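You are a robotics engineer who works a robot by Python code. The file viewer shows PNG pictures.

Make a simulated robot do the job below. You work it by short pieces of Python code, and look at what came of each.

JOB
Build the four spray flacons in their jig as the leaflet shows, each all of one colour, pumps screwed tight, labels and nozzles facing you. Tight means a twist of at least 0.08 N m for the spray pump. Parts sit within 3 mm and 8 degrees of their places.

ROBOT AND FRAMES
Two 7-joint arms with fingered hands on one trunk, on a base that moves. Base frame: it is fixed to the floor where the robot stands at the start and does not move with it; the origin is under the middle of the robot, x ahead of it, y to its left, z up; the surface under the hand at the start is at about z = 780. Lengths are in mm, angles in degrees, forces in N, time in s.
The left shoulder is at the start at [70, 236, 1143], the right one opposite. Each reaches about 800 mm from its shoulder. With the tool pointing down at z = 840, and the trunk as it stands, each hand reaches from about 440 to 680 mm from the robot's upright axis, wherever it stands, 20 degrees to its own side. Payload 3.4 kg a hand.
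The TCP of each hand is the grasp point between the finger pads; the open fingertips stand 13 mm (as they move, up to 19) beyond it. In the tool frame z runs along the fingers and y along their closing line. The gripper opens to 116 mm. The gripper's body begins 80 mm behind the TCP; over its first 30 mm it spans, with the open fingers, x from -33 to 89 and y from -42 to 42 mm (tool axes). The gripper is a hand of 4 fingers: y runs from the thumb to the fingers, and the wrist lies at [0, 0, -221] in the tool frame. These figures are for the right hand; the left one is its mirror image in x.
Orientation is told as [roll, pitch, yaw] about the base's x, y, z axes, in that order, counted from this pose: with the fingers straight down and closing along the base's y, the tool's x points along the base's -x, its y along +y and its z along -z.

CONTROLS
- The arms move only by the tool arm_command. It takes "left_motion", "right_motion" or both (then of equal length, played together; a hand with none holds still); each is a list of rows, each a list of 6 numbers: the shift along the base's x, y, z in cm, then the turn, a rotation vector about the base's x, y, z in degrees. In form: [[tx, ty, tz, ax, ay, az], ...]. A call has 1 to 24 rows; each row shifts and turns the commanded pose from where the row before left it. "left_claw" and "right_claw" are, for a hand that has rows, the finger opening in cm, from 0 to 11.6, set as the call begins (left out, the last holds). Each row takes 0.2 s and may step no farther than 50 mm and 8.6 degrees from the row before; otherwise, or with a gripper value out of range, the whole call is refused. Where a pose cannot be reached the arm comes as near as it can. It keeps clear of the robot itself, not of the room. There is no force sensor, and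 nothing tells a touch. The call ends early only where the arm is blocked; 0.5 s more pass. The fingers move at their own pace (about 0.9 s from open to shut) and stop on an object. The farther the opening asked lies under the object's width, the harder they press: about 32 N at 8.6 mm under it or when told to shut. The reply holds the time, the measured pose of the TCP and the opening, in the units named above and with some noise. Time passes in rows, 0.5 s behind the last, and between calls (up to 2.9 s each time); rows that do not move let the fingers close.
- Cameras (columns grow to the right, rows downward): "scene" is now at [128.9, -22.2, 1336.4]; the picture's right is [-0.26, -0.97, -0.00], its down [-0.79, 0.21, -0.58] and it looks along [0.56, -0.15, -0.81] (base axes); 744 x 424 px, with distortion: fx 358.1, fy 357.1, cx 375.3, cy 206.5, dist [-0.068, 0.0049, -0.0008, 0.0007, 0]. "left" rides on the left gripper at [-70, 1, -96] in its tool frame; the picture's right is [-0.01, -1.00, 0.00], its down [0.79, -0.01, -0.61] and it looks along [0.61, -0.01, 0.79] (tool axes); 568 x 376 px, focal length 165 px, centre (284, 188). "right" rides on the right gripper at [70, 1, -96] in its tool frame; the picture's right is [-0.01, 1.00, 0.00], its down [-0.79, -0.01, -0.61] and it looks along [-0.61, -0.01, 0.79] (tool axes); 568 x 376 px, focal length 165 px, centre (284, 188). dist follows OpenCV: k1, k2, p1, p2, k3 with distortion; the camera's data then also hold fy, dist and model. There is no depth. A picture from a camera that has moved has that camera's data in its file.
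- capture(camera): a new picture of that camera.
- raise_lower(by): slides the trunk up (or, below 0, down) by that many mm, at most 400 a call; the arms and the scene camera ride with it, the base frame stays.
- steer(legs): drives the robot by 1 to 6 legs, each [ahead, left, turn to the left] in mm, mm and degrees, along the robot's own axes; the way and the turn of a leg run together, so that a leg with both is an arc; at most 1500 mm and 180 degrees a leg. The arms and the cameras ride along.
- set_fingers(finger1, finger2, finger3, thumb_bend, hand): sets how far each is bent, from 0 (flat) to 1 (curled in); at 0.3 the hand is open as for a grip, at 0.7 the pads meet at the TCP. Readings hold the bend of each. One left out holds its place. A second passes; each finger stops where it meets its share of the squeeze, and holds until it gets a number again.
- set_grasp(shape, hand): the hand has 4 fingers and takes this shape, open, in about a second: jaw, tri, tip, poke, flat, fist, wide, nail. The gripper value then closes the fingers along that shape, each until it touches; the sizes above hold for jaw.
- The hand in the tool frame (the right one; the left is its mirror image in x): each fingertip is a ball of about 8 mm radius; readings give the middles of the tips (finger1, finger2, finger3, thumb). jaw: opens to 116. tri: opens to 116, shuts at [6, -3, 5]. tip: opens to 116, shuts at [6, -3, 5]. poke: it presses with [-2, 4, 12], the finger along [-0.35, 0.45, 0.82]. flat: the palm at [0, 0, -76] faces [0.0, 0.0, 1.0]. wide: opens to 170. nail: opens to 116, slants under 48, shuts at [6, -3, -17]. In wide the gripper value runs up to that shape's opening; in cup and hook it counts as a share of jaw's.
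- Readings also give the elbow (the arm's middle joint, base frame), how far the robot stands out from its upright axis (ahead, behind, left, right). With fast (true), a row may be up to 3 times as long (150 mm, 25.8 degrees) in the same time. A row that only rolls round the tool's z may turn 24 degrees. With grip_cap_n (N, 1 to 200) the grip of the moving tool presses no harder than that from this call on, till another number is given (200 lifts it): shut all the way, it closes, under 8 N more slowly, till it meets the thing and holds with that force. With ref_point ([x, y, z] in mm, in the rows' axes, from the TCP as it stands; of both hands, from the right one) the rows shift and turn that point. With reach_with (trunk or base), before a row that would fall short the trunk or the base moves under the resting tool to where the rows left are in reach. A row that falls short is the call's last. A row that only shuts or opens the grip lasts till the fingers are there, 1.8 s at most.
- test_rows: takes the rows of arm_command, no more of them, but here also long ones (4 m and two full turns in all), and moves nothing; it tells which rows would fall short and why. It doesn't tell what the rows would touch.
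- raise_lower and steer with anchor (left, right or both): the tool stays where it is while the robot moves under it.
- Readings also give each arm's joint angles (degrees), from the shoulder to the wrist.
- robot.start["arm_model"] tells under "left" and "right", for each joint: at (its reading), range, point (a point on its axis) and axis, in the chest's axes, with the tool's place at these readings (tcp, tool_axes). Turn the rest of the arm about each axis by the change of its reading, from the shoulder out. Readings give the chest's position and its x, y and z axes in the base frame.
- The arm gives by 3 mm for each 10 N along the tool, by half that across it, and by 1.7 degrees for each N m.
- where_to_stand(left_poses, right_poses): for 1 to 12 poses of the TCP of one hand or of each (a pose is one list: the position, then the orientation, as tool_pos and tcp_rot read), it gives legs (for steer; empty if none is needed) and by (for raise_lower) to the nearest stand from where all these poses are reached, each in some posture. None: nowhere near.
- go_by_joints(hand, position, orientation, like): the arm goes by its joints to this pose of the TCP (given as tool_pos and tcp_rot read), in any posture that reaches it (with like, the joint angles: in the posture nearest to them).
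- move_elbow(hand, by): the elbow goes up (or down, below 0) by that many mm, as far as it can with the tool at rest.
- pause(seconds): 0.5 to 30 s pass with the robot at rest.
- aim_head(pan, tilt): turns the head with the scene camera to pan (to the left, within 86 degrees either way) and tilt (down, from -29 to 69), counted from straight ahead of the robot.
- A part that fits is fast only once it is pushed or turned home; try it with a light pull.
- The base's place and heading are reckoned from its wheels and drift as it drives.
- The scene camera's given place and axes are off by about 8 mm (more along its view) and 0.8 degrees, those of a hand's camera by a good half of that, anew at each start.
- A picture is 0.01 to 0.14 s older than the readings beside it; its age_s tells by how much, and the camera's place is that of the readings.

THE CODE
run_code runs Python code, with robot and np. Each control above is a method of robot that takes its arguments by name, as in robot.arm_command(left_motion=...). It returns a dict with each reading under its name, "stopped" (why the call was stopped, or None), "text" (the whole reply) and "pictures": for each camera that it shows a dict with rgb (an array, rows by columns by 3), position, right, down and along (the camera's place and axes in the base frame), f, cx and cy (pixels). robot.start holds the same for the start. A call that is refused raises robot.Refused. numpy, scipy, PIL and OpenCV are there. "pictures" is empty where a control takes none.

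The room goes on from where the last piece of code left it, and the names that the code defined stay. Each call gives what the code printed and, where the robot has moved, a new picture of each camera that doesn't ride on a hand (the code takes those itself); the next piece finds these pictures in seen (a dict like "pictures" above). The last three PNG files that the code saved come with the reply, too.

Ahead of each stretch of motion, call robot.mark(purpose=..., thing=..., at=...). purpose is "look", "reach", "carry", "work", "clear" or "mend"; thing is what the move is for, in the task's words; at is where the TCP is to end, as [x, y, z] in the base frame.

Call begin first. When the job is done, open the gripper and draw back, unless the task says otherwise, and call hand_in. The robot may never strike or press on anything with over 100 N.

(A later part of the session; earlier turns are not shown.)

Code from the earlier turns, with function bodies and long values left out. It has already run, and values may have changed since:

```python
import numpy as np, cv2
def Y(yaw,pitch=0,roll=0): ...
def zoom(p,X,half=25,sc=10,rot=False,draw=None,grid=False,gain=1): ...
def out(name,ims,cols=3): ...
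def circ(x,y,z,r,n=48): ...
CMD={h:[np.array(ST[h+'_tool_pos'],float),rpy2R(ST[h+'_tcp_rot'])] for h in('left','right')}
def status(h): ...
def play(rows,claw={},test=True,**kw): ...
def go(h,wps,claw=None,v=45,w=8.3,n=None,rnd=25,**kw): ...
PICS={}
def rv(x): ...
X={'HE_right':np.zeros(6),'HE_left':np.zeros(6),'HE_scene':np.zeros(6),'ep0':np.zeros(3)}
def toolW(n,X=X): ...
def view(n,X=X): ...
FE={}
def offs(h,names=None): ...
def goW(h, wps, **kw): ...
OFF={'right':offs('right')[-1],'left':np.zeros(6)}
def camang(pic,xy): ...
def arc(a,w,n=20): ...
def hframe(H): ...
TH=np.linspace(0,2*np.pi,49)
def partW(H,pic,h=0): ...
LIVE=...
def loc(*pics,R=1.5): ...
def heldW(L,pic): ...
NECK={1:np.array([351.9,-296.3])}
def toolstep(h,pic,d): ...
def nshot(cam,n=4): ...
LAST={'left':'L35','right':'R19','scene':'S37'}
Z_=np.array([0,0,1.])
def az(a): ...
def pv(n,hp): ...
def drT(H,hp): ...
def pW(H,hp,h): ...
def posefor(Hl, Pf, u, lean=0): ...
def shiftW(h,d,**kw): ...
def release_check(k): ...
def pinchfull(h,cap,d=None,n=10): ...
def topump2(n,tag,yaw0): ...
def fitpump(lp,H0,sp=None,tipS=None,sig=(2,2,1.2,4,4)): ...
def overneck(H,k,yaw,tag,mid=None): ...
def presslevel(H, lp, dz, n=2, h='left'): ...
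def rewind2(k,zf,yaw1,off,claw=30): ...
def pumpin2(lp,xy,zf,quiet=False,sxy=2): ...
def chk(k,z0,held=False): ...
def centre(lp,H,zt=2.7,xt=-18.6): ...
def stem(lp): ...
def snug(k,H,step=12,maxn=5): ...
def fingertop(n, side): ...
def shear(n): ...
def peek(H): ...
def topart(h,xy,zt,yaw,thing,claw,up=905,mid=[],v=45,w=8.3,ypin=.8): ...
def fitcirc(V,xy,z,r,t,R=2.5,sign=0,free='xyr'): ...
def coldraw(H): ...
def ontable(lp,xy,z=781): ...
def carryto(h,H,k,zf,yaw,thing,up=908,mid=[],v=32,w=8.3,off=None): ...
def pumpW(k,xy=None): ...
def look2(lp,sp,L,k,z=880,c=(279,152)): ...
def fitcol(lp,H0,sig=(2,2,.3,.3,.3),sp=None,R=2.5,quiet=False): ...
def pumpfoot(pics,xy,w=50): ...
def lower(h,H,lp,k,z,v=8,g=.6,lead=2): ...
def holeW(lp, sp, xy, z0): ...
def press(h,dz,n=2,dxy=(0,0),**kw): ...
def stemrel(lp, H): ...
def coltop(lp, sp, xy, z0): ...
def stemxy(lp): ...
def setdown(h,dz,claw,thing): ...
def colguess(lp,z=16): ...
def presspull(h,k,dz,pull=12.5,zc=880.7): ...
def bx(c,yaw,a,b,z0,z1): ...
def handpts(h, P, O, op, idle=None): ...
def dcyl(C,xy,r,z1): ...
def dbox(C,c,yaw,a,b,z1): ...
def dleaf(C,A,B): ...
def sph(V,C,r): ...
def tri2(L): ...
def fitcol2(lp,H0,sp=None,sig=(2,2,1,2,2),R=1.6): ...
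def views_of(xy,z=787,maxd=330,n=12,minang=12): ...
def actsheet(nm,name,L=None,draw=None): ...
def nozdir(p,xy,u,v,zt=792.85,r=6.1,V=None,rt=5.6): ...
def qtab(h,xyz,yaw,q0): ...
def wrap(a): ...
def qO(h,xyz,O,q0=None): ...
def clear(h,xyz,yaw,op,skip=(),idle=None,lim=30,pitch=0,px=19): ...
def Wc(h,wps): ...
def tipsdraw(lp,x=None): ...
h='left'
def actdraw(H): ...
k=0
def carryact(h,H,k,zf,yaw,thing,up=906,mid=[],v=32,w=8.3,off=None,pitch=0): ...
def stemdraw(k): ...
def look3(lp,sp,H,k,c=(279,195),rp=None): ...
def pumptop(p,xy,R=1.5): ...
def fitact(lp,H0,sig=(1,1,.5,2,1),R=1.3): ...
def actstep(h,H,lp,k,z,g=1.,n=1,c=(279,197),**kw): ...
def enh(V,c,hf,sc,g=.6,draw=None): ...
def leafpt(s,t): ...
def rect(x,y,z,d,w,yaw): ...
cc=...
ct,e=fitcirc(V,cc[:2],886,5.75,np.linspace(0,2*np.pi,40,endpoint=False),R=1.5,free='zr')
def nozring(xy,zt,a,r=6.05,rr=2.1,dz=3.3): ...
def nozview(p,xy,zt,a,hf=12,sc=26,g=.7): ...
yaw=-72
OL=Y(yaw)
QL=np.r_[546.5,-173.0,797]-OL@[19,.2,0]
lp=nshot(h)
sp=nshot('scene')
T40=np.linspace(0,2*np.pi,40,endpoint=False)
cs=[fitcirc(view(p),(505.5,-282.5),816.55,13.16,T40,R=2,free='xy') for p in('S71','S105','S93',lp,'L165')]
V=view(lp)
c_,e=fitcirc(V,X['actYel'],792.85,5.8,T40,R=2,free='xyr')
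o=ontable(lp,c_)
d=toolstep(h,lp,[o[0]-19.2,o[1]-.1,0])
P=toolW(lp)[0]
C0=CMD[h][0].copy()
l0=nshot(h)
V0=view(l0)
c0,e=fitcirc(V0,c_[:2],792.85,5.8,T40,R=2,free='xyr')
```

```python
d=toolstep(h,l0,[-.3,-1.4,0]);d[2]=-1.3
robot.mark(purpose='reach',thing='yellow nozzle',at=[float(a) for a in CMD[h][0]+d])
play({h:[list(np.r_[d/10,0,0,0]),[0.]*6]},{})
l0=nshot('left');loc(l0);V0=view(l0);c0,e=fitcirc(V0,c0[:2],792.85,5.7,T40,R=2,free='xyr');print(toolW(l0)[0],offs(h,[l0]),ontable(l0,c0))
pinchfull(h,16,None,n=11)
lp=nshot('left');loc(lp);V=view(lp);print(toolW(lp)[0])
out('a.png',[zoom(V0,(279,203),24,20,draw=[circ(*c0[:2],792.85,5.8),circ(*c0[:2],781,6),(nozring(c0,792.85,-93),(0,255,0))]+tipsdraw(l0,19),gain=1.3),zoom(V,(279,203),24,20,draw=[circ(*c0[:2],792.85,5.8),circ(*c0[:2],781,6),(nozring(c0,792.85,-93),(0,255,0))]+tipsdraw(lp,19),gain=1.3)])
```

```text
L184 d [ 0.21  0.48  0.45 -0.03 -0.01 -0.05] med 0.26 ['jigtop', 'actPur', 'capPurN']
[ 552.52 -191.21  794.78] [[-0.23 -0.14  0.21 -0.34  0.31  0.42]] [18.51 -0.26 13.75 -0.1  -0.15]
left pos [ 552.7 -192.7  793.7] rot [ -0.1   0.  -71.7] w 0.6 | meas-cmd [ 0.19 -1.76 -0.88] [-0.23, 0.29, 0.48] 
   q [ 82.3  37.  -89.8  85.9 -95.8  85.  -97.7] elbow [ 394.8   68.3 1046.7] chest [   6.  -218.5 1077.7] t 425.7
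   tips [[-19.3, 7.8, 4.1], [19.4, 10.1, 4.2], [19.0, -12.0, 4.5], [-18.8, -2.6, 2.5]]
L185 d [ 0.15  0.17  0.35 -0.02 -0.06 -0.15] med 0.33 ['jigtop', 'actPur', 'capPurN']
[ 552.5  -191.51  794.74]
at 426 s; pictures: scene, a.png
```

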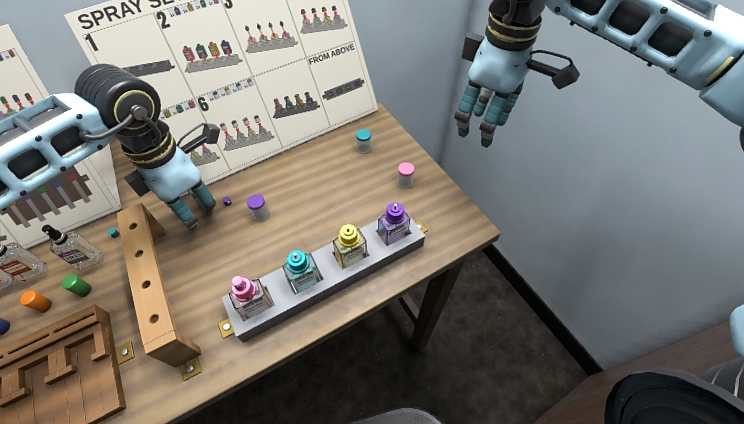

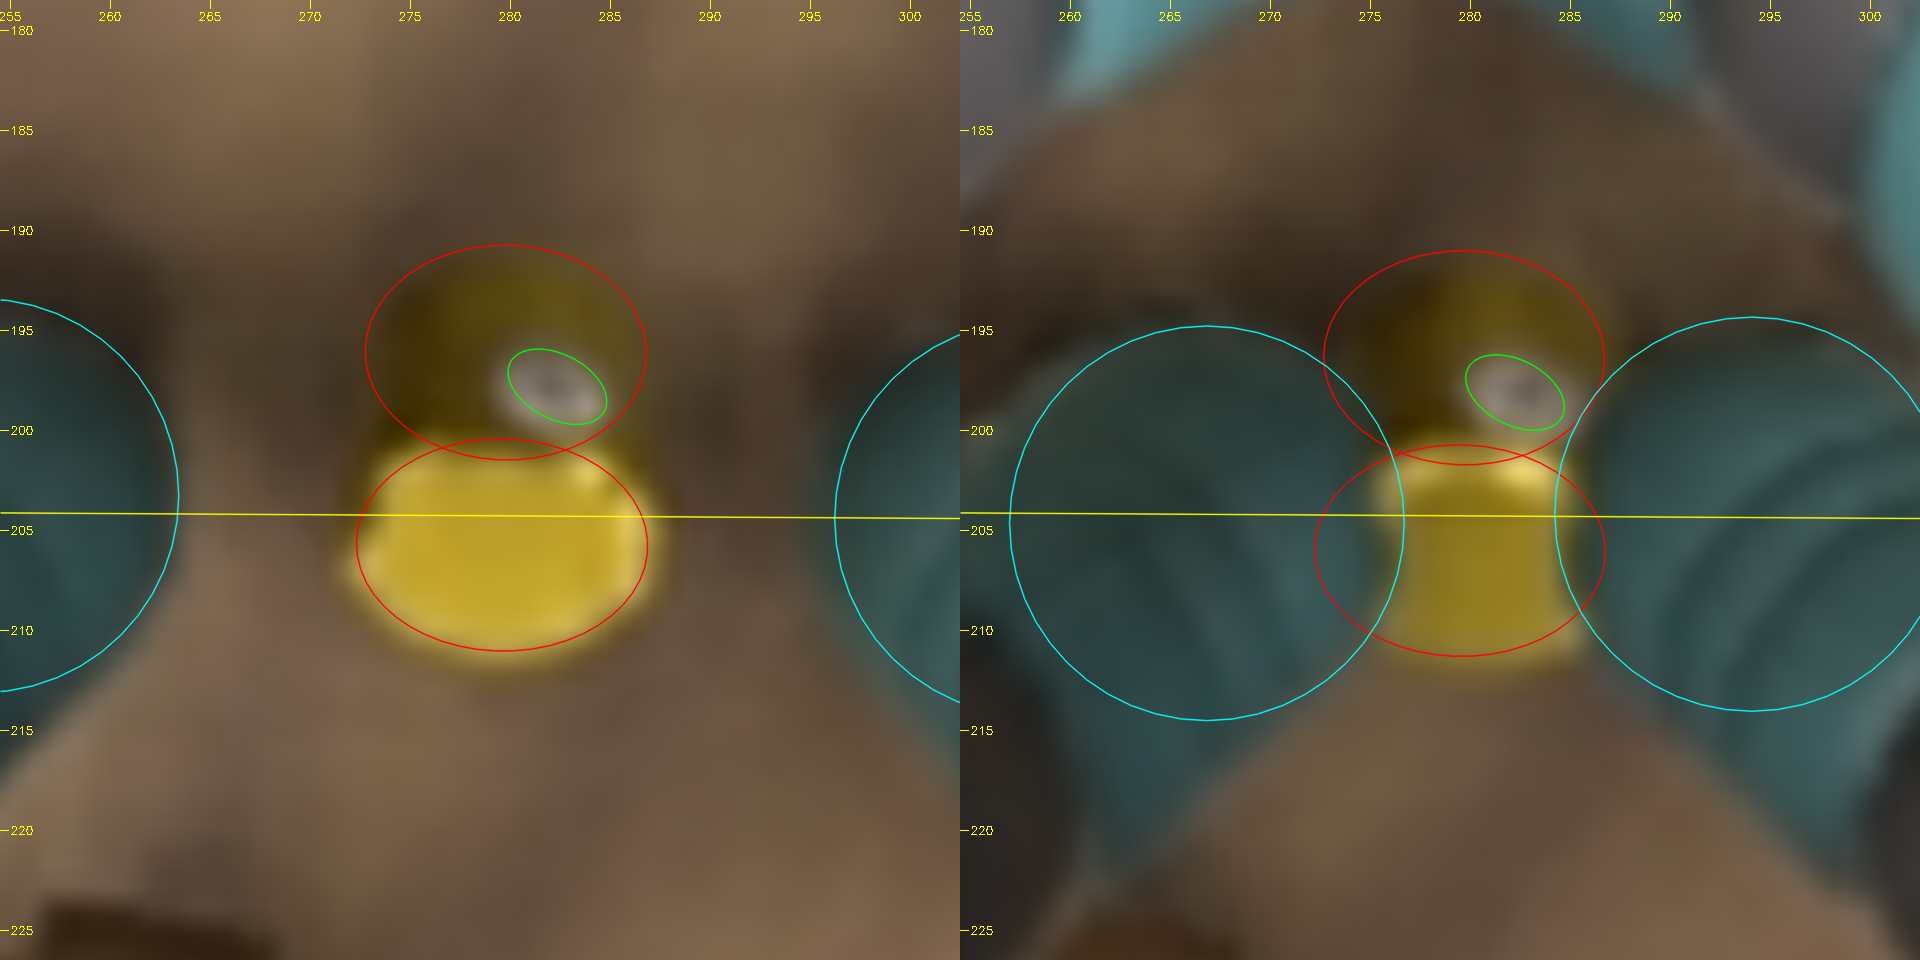

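```python
robot.mark(purpose='carry',thing='yellow nozzle',at=[334.4,-375.6,900.])
shiftW(h,[0,0,30],v=12)
lp=nshot('left');loc(lp);V=view(lp);print(toolW(lp)[0],PICS[lp]['tips'][[1,2]])
H=fitact(lp,[18.6,-.85,13.4,0,0],sig=(.5,1,.3,1.5,.5))
def hnoz(H,rel,r=6.05,rr=2.1,hh=8.55):
    # rel: nozzle azimuth minus the left camera's azimuth, seen from above
    o,e1,e2,up=hframe(H);a=np.radians(rel);n=-np.cos(a)*e1+np.sin(a)*np.cross(up,-e1);c=o+hh*up+r*n
    return c+rr*(np.outer(np.cos(TH),np.cross(up,n))+np.outer(np.sin(TH),up))
out('a.png',[enh(V,(280,202),14,22,.7,draw=heldW(actdraw(H)+[(hnoz(H,r_),(0,255,0))],lp)) for r_ in(-15,-21,-27)])
```

```text
left pos [ 553.5 -191.1  824.2] rot [ -0.1  -0.1 -71.7] w 0.6 | meas-cmd [ 0.99 -0.16 -0.38] [-0.33, 0.26, 0.48] 
   q [ 84.9  37.5 -88.2  86.8 -94.   88.2 -97.4] elbow [ 391.7   74.6 1058.6] chest [   6.  -218.5 1077.7] t 426.9
L186 d [-0.39  0.4   0.4   0.01 -0.02  0.01] med 0.49 ['jigtop', 'actPur', 'capPurN']
[ 553.22 -191.42  824.38] [[ 19.4  10.1   4.2]
 [ 19.  -12.    4.5]]
held [19.47 -0.82 13.36 -3.31  0.09] +- [0.31 0.2  0.29 1.1  0.5 ] med 0.32
at 427 s; pictures: scene, a.png
```

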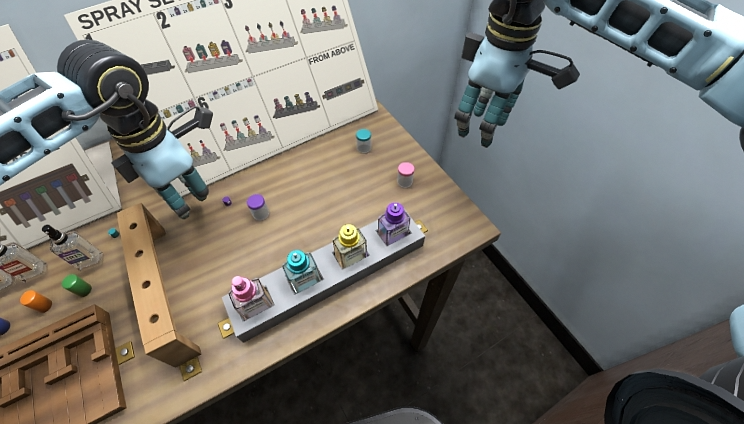

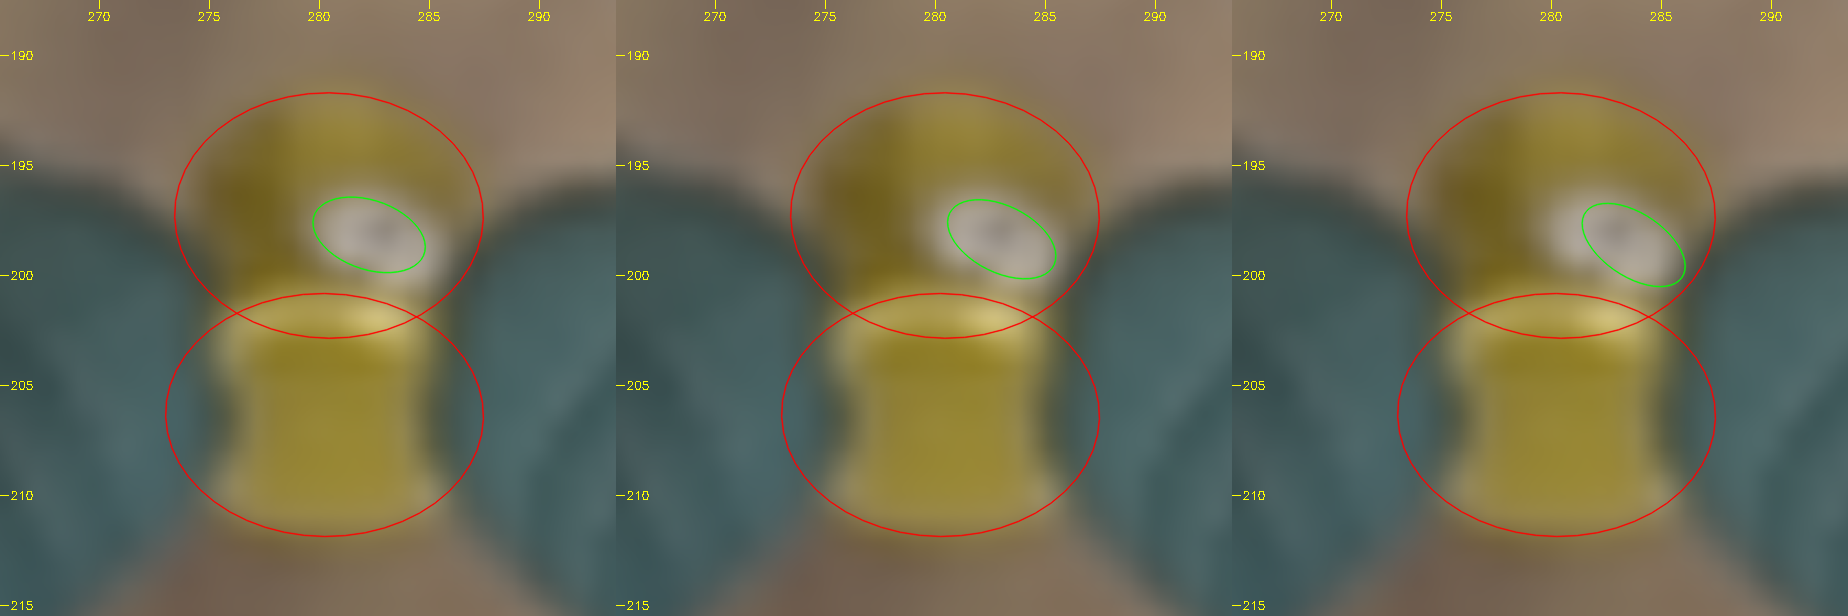

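```python
k=2;H=np.array([18.7,-.8,13.3,0,0]);NECK[2]=np.array([352.4,-368.9])
lp,sp=carryact(h,H,k,883.5,-160.5,'yellow nozzle',v=36,off=[0.5,-.6,0.5,0,.3,.45])
xy=pumptop(lp,NECK[k]);f=partW(H,lp);print(xy,'err(tool)',(ontable(lp,xy,f[2])[:2]-H[:2]).round(2))
look3(lp,sp,H,k)
```

```text
left pos [ 333.4 -375.6  896.1] rot [  -0.3    0.2 -160.2] w 0.6 | meas-cmd [-1.6  0.4 -0.2] [0.35, 0.21, 0.53] 
   q [  92.     5.7  -84.6   98.1  -87.3   95.6 -142.5] elbow [ 396.   -79.7 1090.2] chest [   4.1 -218.6 1077.4] t 430.3
L187 d [ 0.71 -0.17 -0.04 -0.   -0.01  0.03] med 0.22 ['jigtop', 'capPink']
S106 d [-0.06 -0.21  0.18 -0.05 -0.03  0.04] med 0.16 ['jigtop', 'capTeal', 'capPink', 'actPur', 'capPurN']
[[-0.67 -0.24  0.56  0.38  0.23  0.6 ]] [ 351.22 -368.4   883.63]
[ 352.62 -369.63] err(tool) [0.9  1.63]
at 430 s; pictures: scene, a.png
```

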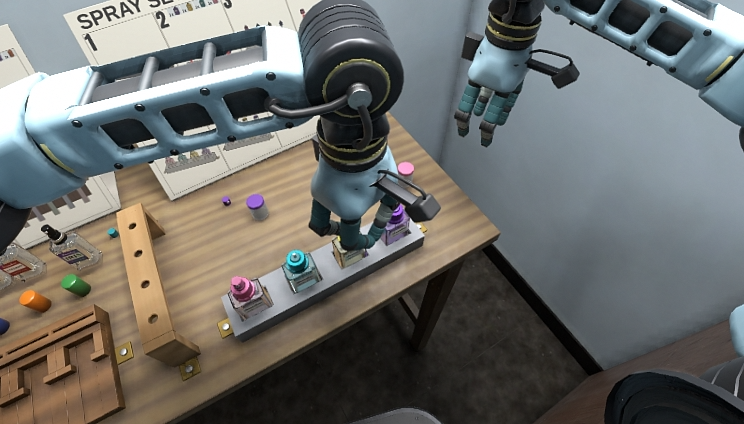

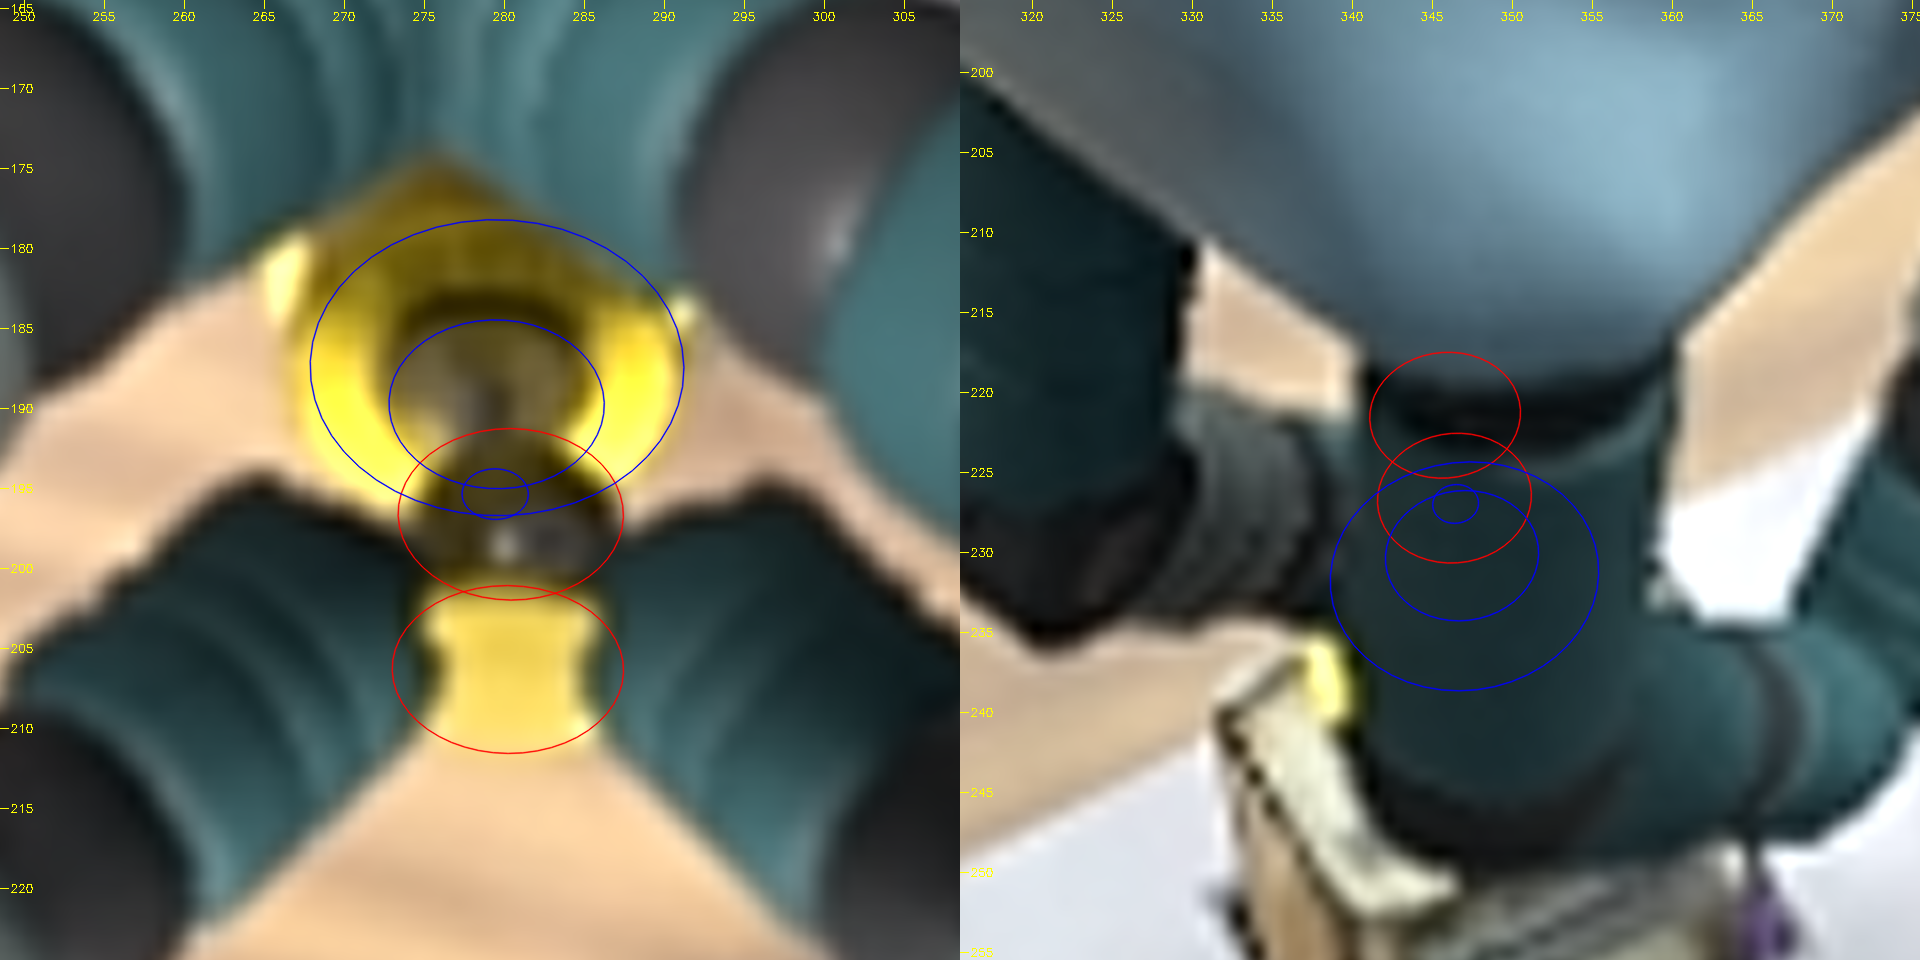

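```python
lp,sp=actstep(h,H,lp,k,881.8,g=.85,n=2)
rp=nshot('right');loc(rp)
out('b.png',[enh(view(rp),(*NECK[k],882),24,20,.7,draw=heldW(actdraw(H),lp)+stemdraw(k))])
```

```text
left pos [ 335.2 -376.9  893.4] rot [  -0.3    0.1 -160.1] w 0.6 | meas-cmd [-0.99  0.14 -1.07] [0.32, 0.31, 0.63] 
   q [  91.9    5.5  -84.8   97.7  -87.5   95.4 -142.7] elbow [ 395.3  -81.  1089.6] chest [   4.  -218.6 1077.4] t 431.1
L188 d [ 0.99  0.04  0.06  0.01 -0.04 -0.02] med 0.18 ['jigtop', 'capPink']
S107 d [-0.04 -0.1   0.25 -0.02 -0.02 -0.  ] med 0.10 ['jigtop', 'capPink', 'actPur', 'capPurN']
step [ 1.19 -1.04 -1.83] offs [[-0.75 -0.71 -0.15  0.31  0.23  0.72]] foot [ 352.32 -369.89  881.07] pump [ 352.39 -370.  ] err(tool) [0.03 0.13]
R38 d [ 0.39 -0.85 -0.67 -0.09 -0.01 -0.04] med 0.14 ['jigtop', 'capTeal']
at 431 s; pictures: scene, a.png, b.png
```

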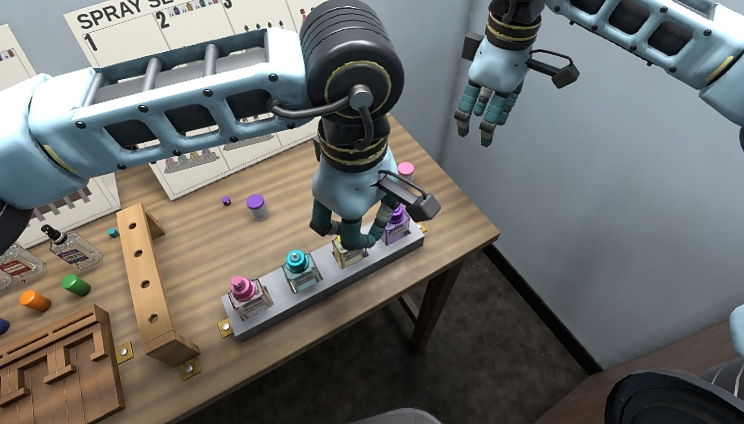

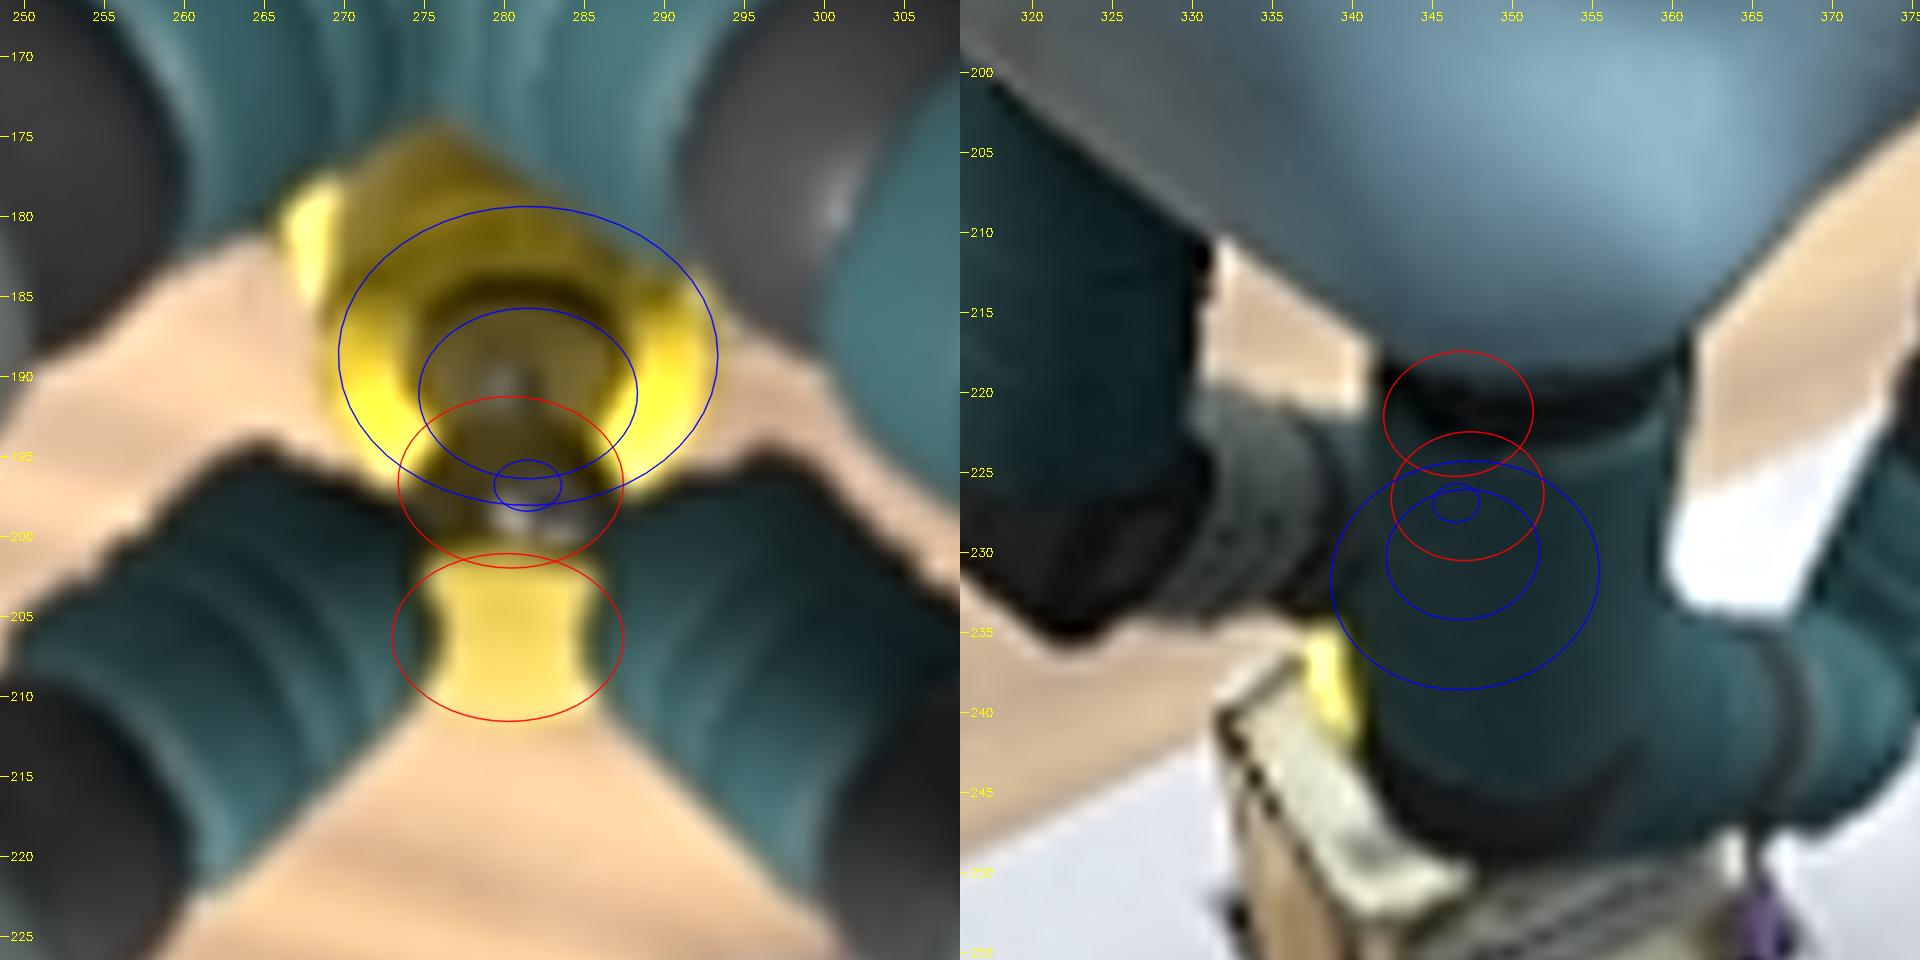

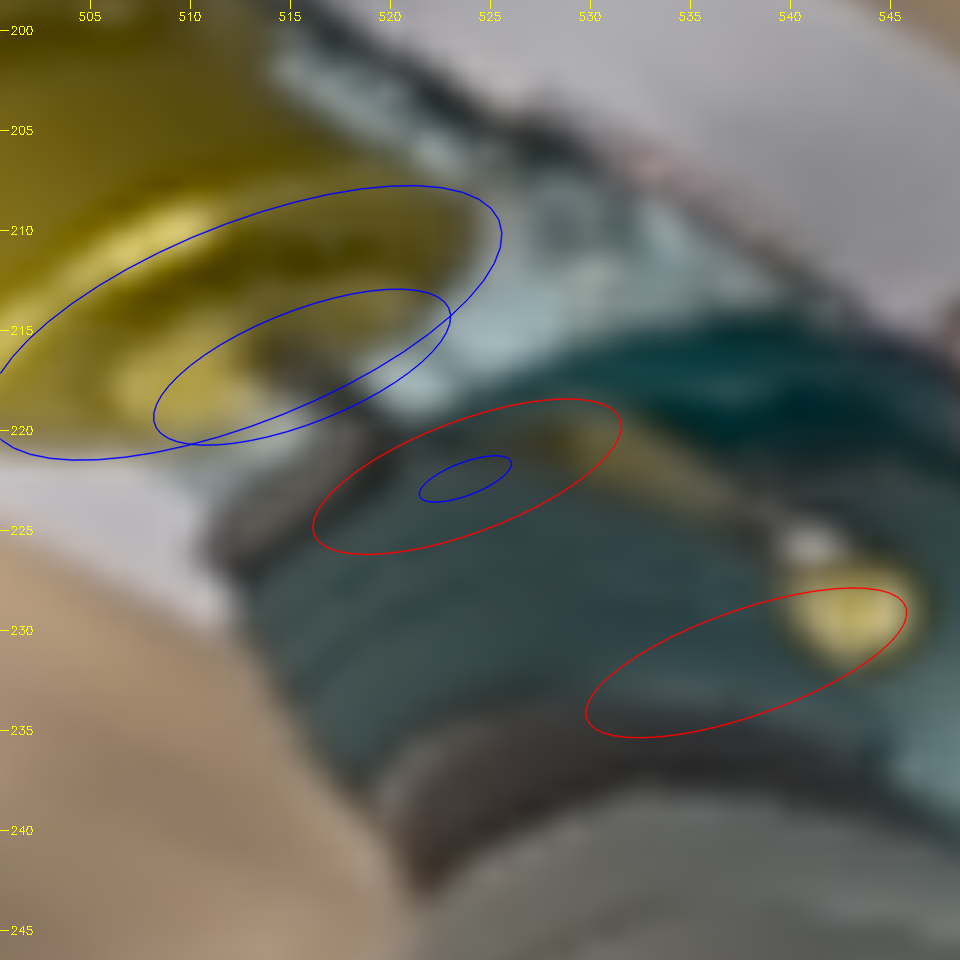

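```python
robot.mark(purpose='work',thing='yellow nozzle',at=[335.,-377.,885.])
def push(h,dz,n,dt=(0,0),c=(280,196),prev=2,**kw):
    d=toolstep(h,LAST[h],[dt[0],dt[1],0]);d[2]=dz
    play({h:[list(np.r_[d/10/n,0,0,0])]*n},{},**kw);status(h)
    lp=nshot(h);sp=nshot('scene');loc(lp,sp);xy=pumptop(lp,NECK[k]);print('offs',offs(h,[lp]),'TCP',toolW(lp)[0],'pump',xy,ontable(lp,xy,873)[:3],PICS[lp]['tips'].tolist())
    i=int(lp[1:]);out('a.png',[enh(view(lp[0]+str(j)),c,20,16,.7) for j in range(i-prev,i+1)]);return lp,sp
lp,sp=push(h,-4.5,3)
```

```text
left pos [ 334.6 -375.9  891.2] rot [  -0.2    0.3 -160.1] w 0.6 | meas-cmd [-1.59  1.14  1.23] [0.29, 0.08, 0.63] 
   q [  91.6    5.7  -85.1   98.   -87.9   95.1 -142.6] elbow [ 396.5  -79.  1085.9] chest [   3.7 -218.7 1077.4] t 432.2
L189 d [ 0.57 -0.14 -0.13  0.   -0.01 -0.02] med 0.26 ['jigtop', 'capPink']
S108 d [ 0.19 -0.18  0.12 -0.01 -0.01  0.01] med 0.11 ['jigtop', 'capTeal', 'capPink', 'actPur', 'capPurN']
offs [[-1.03 -0.05  1.63  0.27  0.09  0.68]] TCP [ 334.7  -376.38  891.6 ] pump [ 352.44 -369.57] [18.9  -0.36 18.69] [[-19.3, 7.8, 4.1], [19.4, 10.1, 4.2], [19.0, -12.0, 4.5], [-18.8, -2.6, 2.5]]
at 432 s; pictures: scene, a.png
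```

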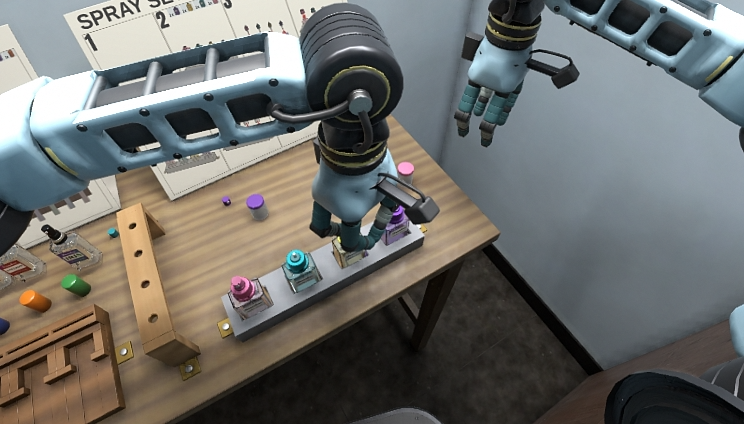

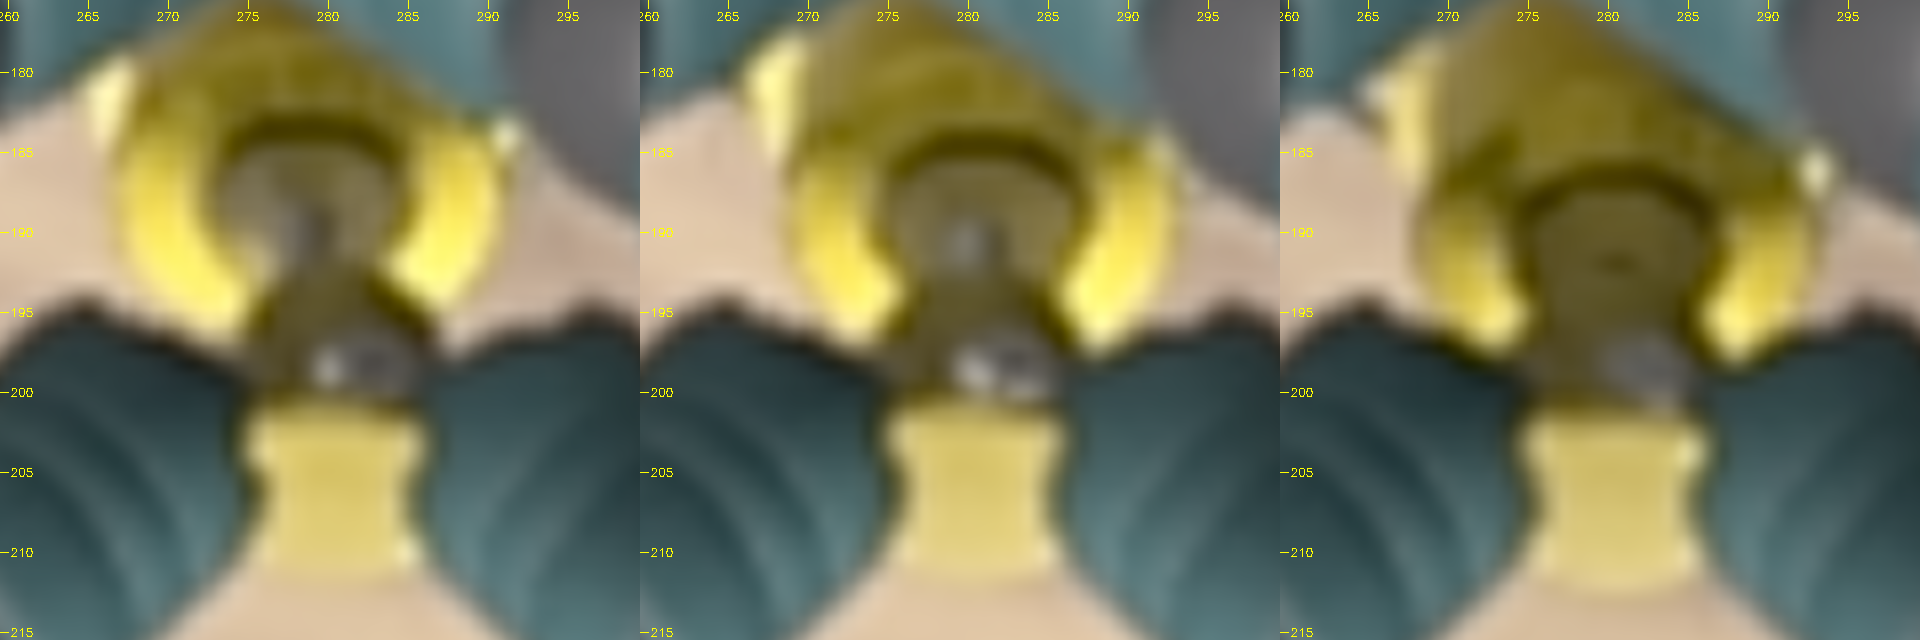

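```python
lp,sp=push(h,-5.5,4,grip_cap_n=28)
```

```text
left pos [ 336.9 -377.6  886.1] rot [  -0.3    0.4 -160. ] w 1.4 | meas-cmd [ 0.71 -0.56  1.63] [0.42, 0.02, 0.73] 
   q [  91.2    5.6  -85.7   97.7  -88.4   94.7 -142.9] elbow [ 393.1  -77.9 1085.8] chest [   2.9 -219.3 1077.2] t 433.6
L190 d [-0.24  0.16 -0.23  0.02  0.02  0.01] med 0.19 ['jigtop', 'capPink']
S109 d [-0.01 -0.06  0.21 -0.03 -0.02 -0.01] med 0.10 ['jigtop', 'capPink', 'actPur', 'capPurN']
offs [[ 0.31 -0.31  1.85  0.44  0.05  0.71]] TCP [ 336.04 -376.65  886.32] pump [ 350.95 -370.33] [16.08 -0.83 13.43] [[-19.3, 7.8, 4.1], [19.5, 9.7, 3.9], [18.7, -11.3, 4.1], [-18.8, -2.6, 2.5]]
at 434 s; pictures: scene, a.png
```

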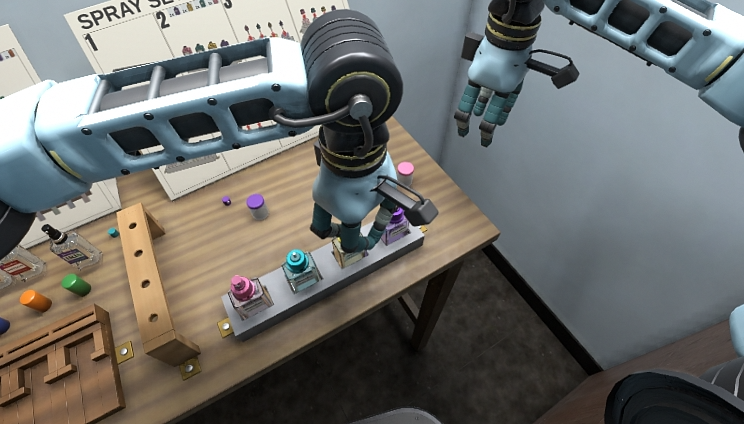

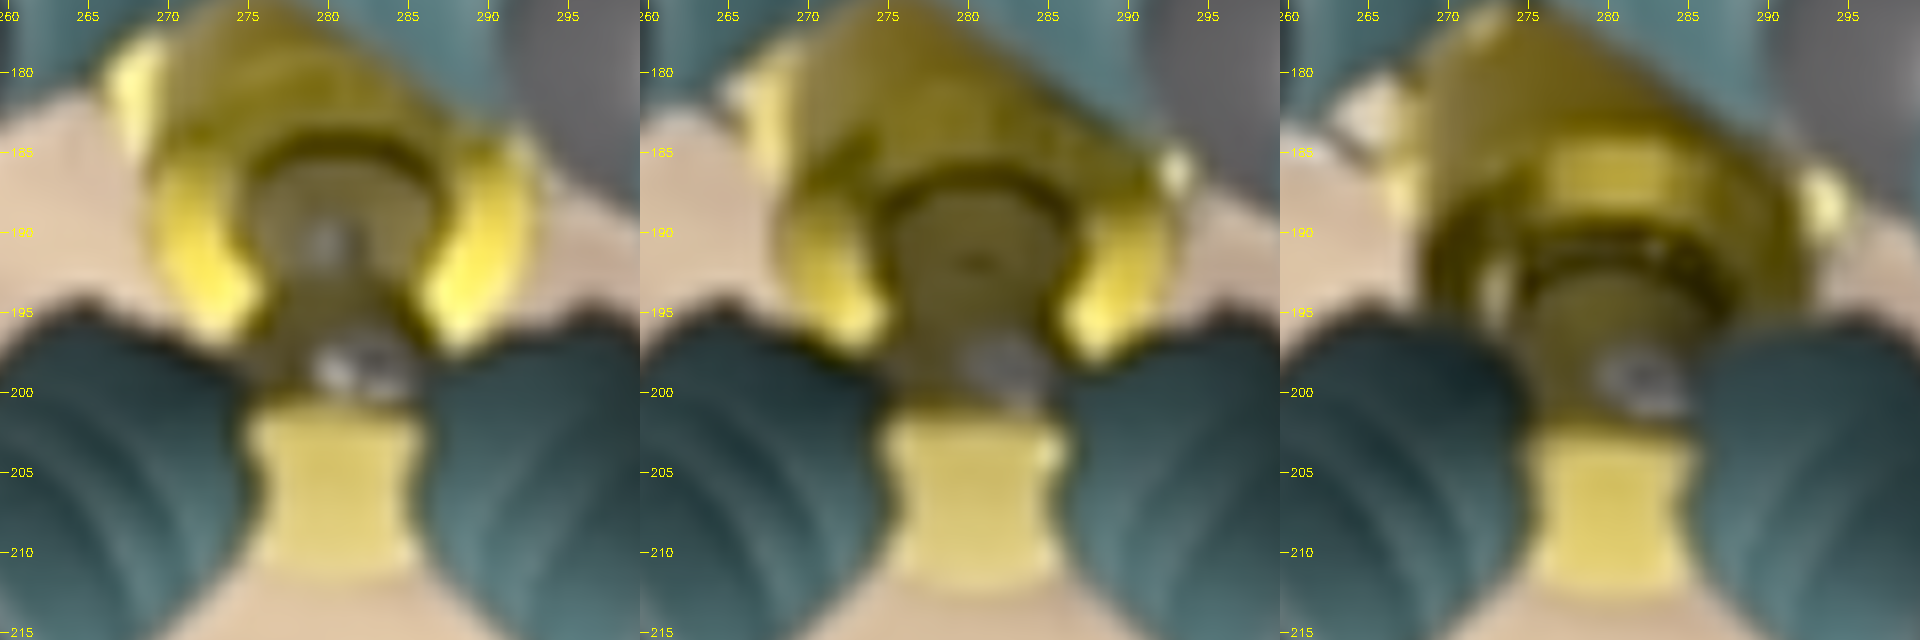

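```python
d=toolstep(h,lp,[-1.7,0,0]);d[2]=-1.
play({h:[list(np.r_[d/10,0,0,0])]+[[0,0,-.15,0,0,0.]]*3},{});status(h)
l1=nshot(h);s1=nshot('scene');loc(l1,s1);print(offs(h,[l1]),toolW(l1)[0],PICS[l1]['tips'][[1,2]])
lp,sp=push(h,10.5,4)
```

```text
left pos [ 334.4 -378.5  883.8] rot [  -0.3    0.6 -159.9] w 1.5 | meas-cmd [-0.19 -0.88  4.83] [0.48, -0.16, 0.83] 
   q [  91.1    5.4  -86.    97.8  -88.8   94.5 -142.5] elbow [ 394.7  -79.3 1084.6] chest [   2.7 -218.9 1077.3] t 434.8
L191 d [ 0.59  0.41 -0.31  0.02 -0.01 -0.02] med 0.18 ['jigtop', 'capPink']
S110 d [ 0.19 -0.08  0.14 -0.01 -0.02  0.  ] med 0.11 ['jigtop', 'capTeal', 'capPink', 'actPur', 'capPurN']
[[ 0.61 -0.27  4.8   0.44 -0.15  0.76]] [ 334.74 -377.19  883.76] [[ 19.5   9.7   3.9]
 [ 18.7 -11.3   4.1]]
left pos [ 335.2 -377.3  889.9] rot [  -0.3    0.1 -160. ] w 1.5 | meas-cmd [0.61 0.32 0.43] [0.32, 0.31, 0.73] 
   q [  91.5    5.5  -85.2   97.9  -87.9   94.9 -142.6] elbow [ 394.7  -77.6 1086.5] chest [   4.9 -219.  1077. ] t 436.3
L192 d [ 0.56  0.29 -0.16  0.01 -0.02  0.02] med 0.20 ['jigtop', 'capPink']
S111 d [-0.15 -0.06  0.41 -0.04 -0.02  0.04] med 0.12 ['jigtop', 'capPink', 'actPur', 'capPurN']
offs [[ 0.12 -0.22  0.25  0.32  0.32  0.76]] TCP [ 334.25 -377.14  889.72] pump [ 352.15 -369.69] [19.35 -0.85 16.76] [[-19.3, 7.8, 4.1], [19.5, 9.7, 3.9], [18.7, -11.3, 4.1], [-18.8, -2.6, 2.5]]
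at 436 s; pictures: scene, a.png
```

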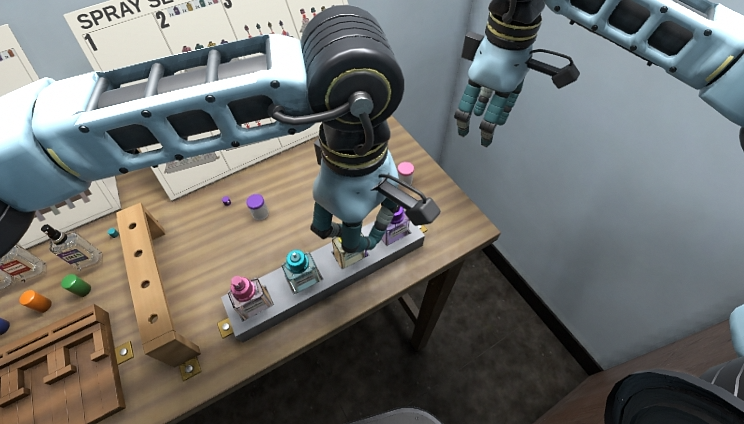

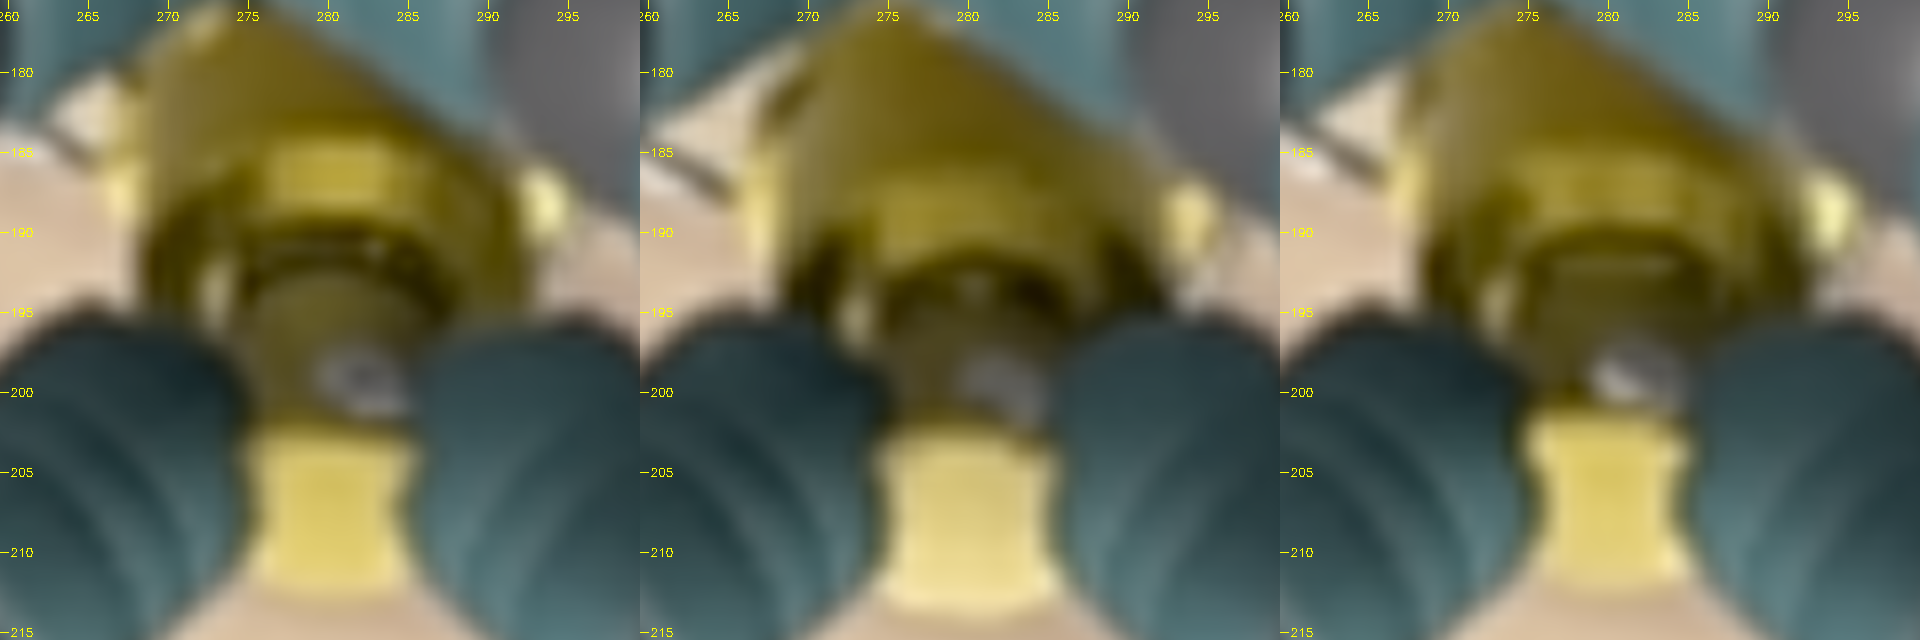

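```python
robot.mark(purpose='clear',thing='yellow nozzle',at=[335.,-377.,910.])
play({h:[[0.02,0.02,-.22,0,0,0.]]*2},{})
play({h:[[0.]*6]*3},{h:23});status(h)
lp=nshot(h);sp=nshot('scene');loc(lp,sp);print(offs(h,[lp]),toolW(lp)[0])
def actcheck(lp,k,angs=(174,180,186)):
    V=view(lp);a=camang(lp,NECK[k])
    cc,e=fitcirc(V,NECK[k],870,10.8,np.r_[arc(a+np.pi/2,50,16),arc(a-np.pi/2,50,16),arc(a,30,10)],R=1.5,free='xyr');print('collar',cc,e)
    ct,e=fitcirc(V,cc[:2],885.3,5.9,T40,R=1.5,free='zr');print('top',ct,e)
    c2,e=fitcirc(V,cc[:2],885.3,5.9,T40,R=1.5,free='xyr');print('top xy',c2,e)
    out('a.png',[nozview(lp,c2,885.3,a_) for a_ in angs])
actcheck(lp,k)
```

```text
left pos [ 334.7 -377.6  885.4] rot [  -0.3    0.1 -160. ] w 22.9 | meas-cmd [-0.29 -0.38  0.33] [0.32, 0.31, 0.73] 
   q [  91.1    5.5  -85.7   98.   -88.4   94.5 -142.5] elbow [ 392.2  -78.2 1084.8] chest [   4.8 -219.  1077. ] t 438.6
L193 d [ 0.3   0.61 -0.16  0.05  0.01  0.03] med 0.13 ['jigtop', 'capPink']
S112 d [-0.   -0.21  0.13 -0.03 -0.02  0.02] med 0.15 ['jigtop', 'capTeal', 'capPink', 'actPur', 'capPurN']
[[-0.35 -0.77  0.03  0.34  0.31  0.78]] [ 334.18 -377.29  885.1 ]
collar [ 351.81 -368.62  870.     10.83] 0.1
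top [ 351.81 -368.62  885.13    5.58] 0.2
top xy [ 351.68 -368.78  885.3     5.61] 0.19
at 439 s; pictures: scene, a.png
```

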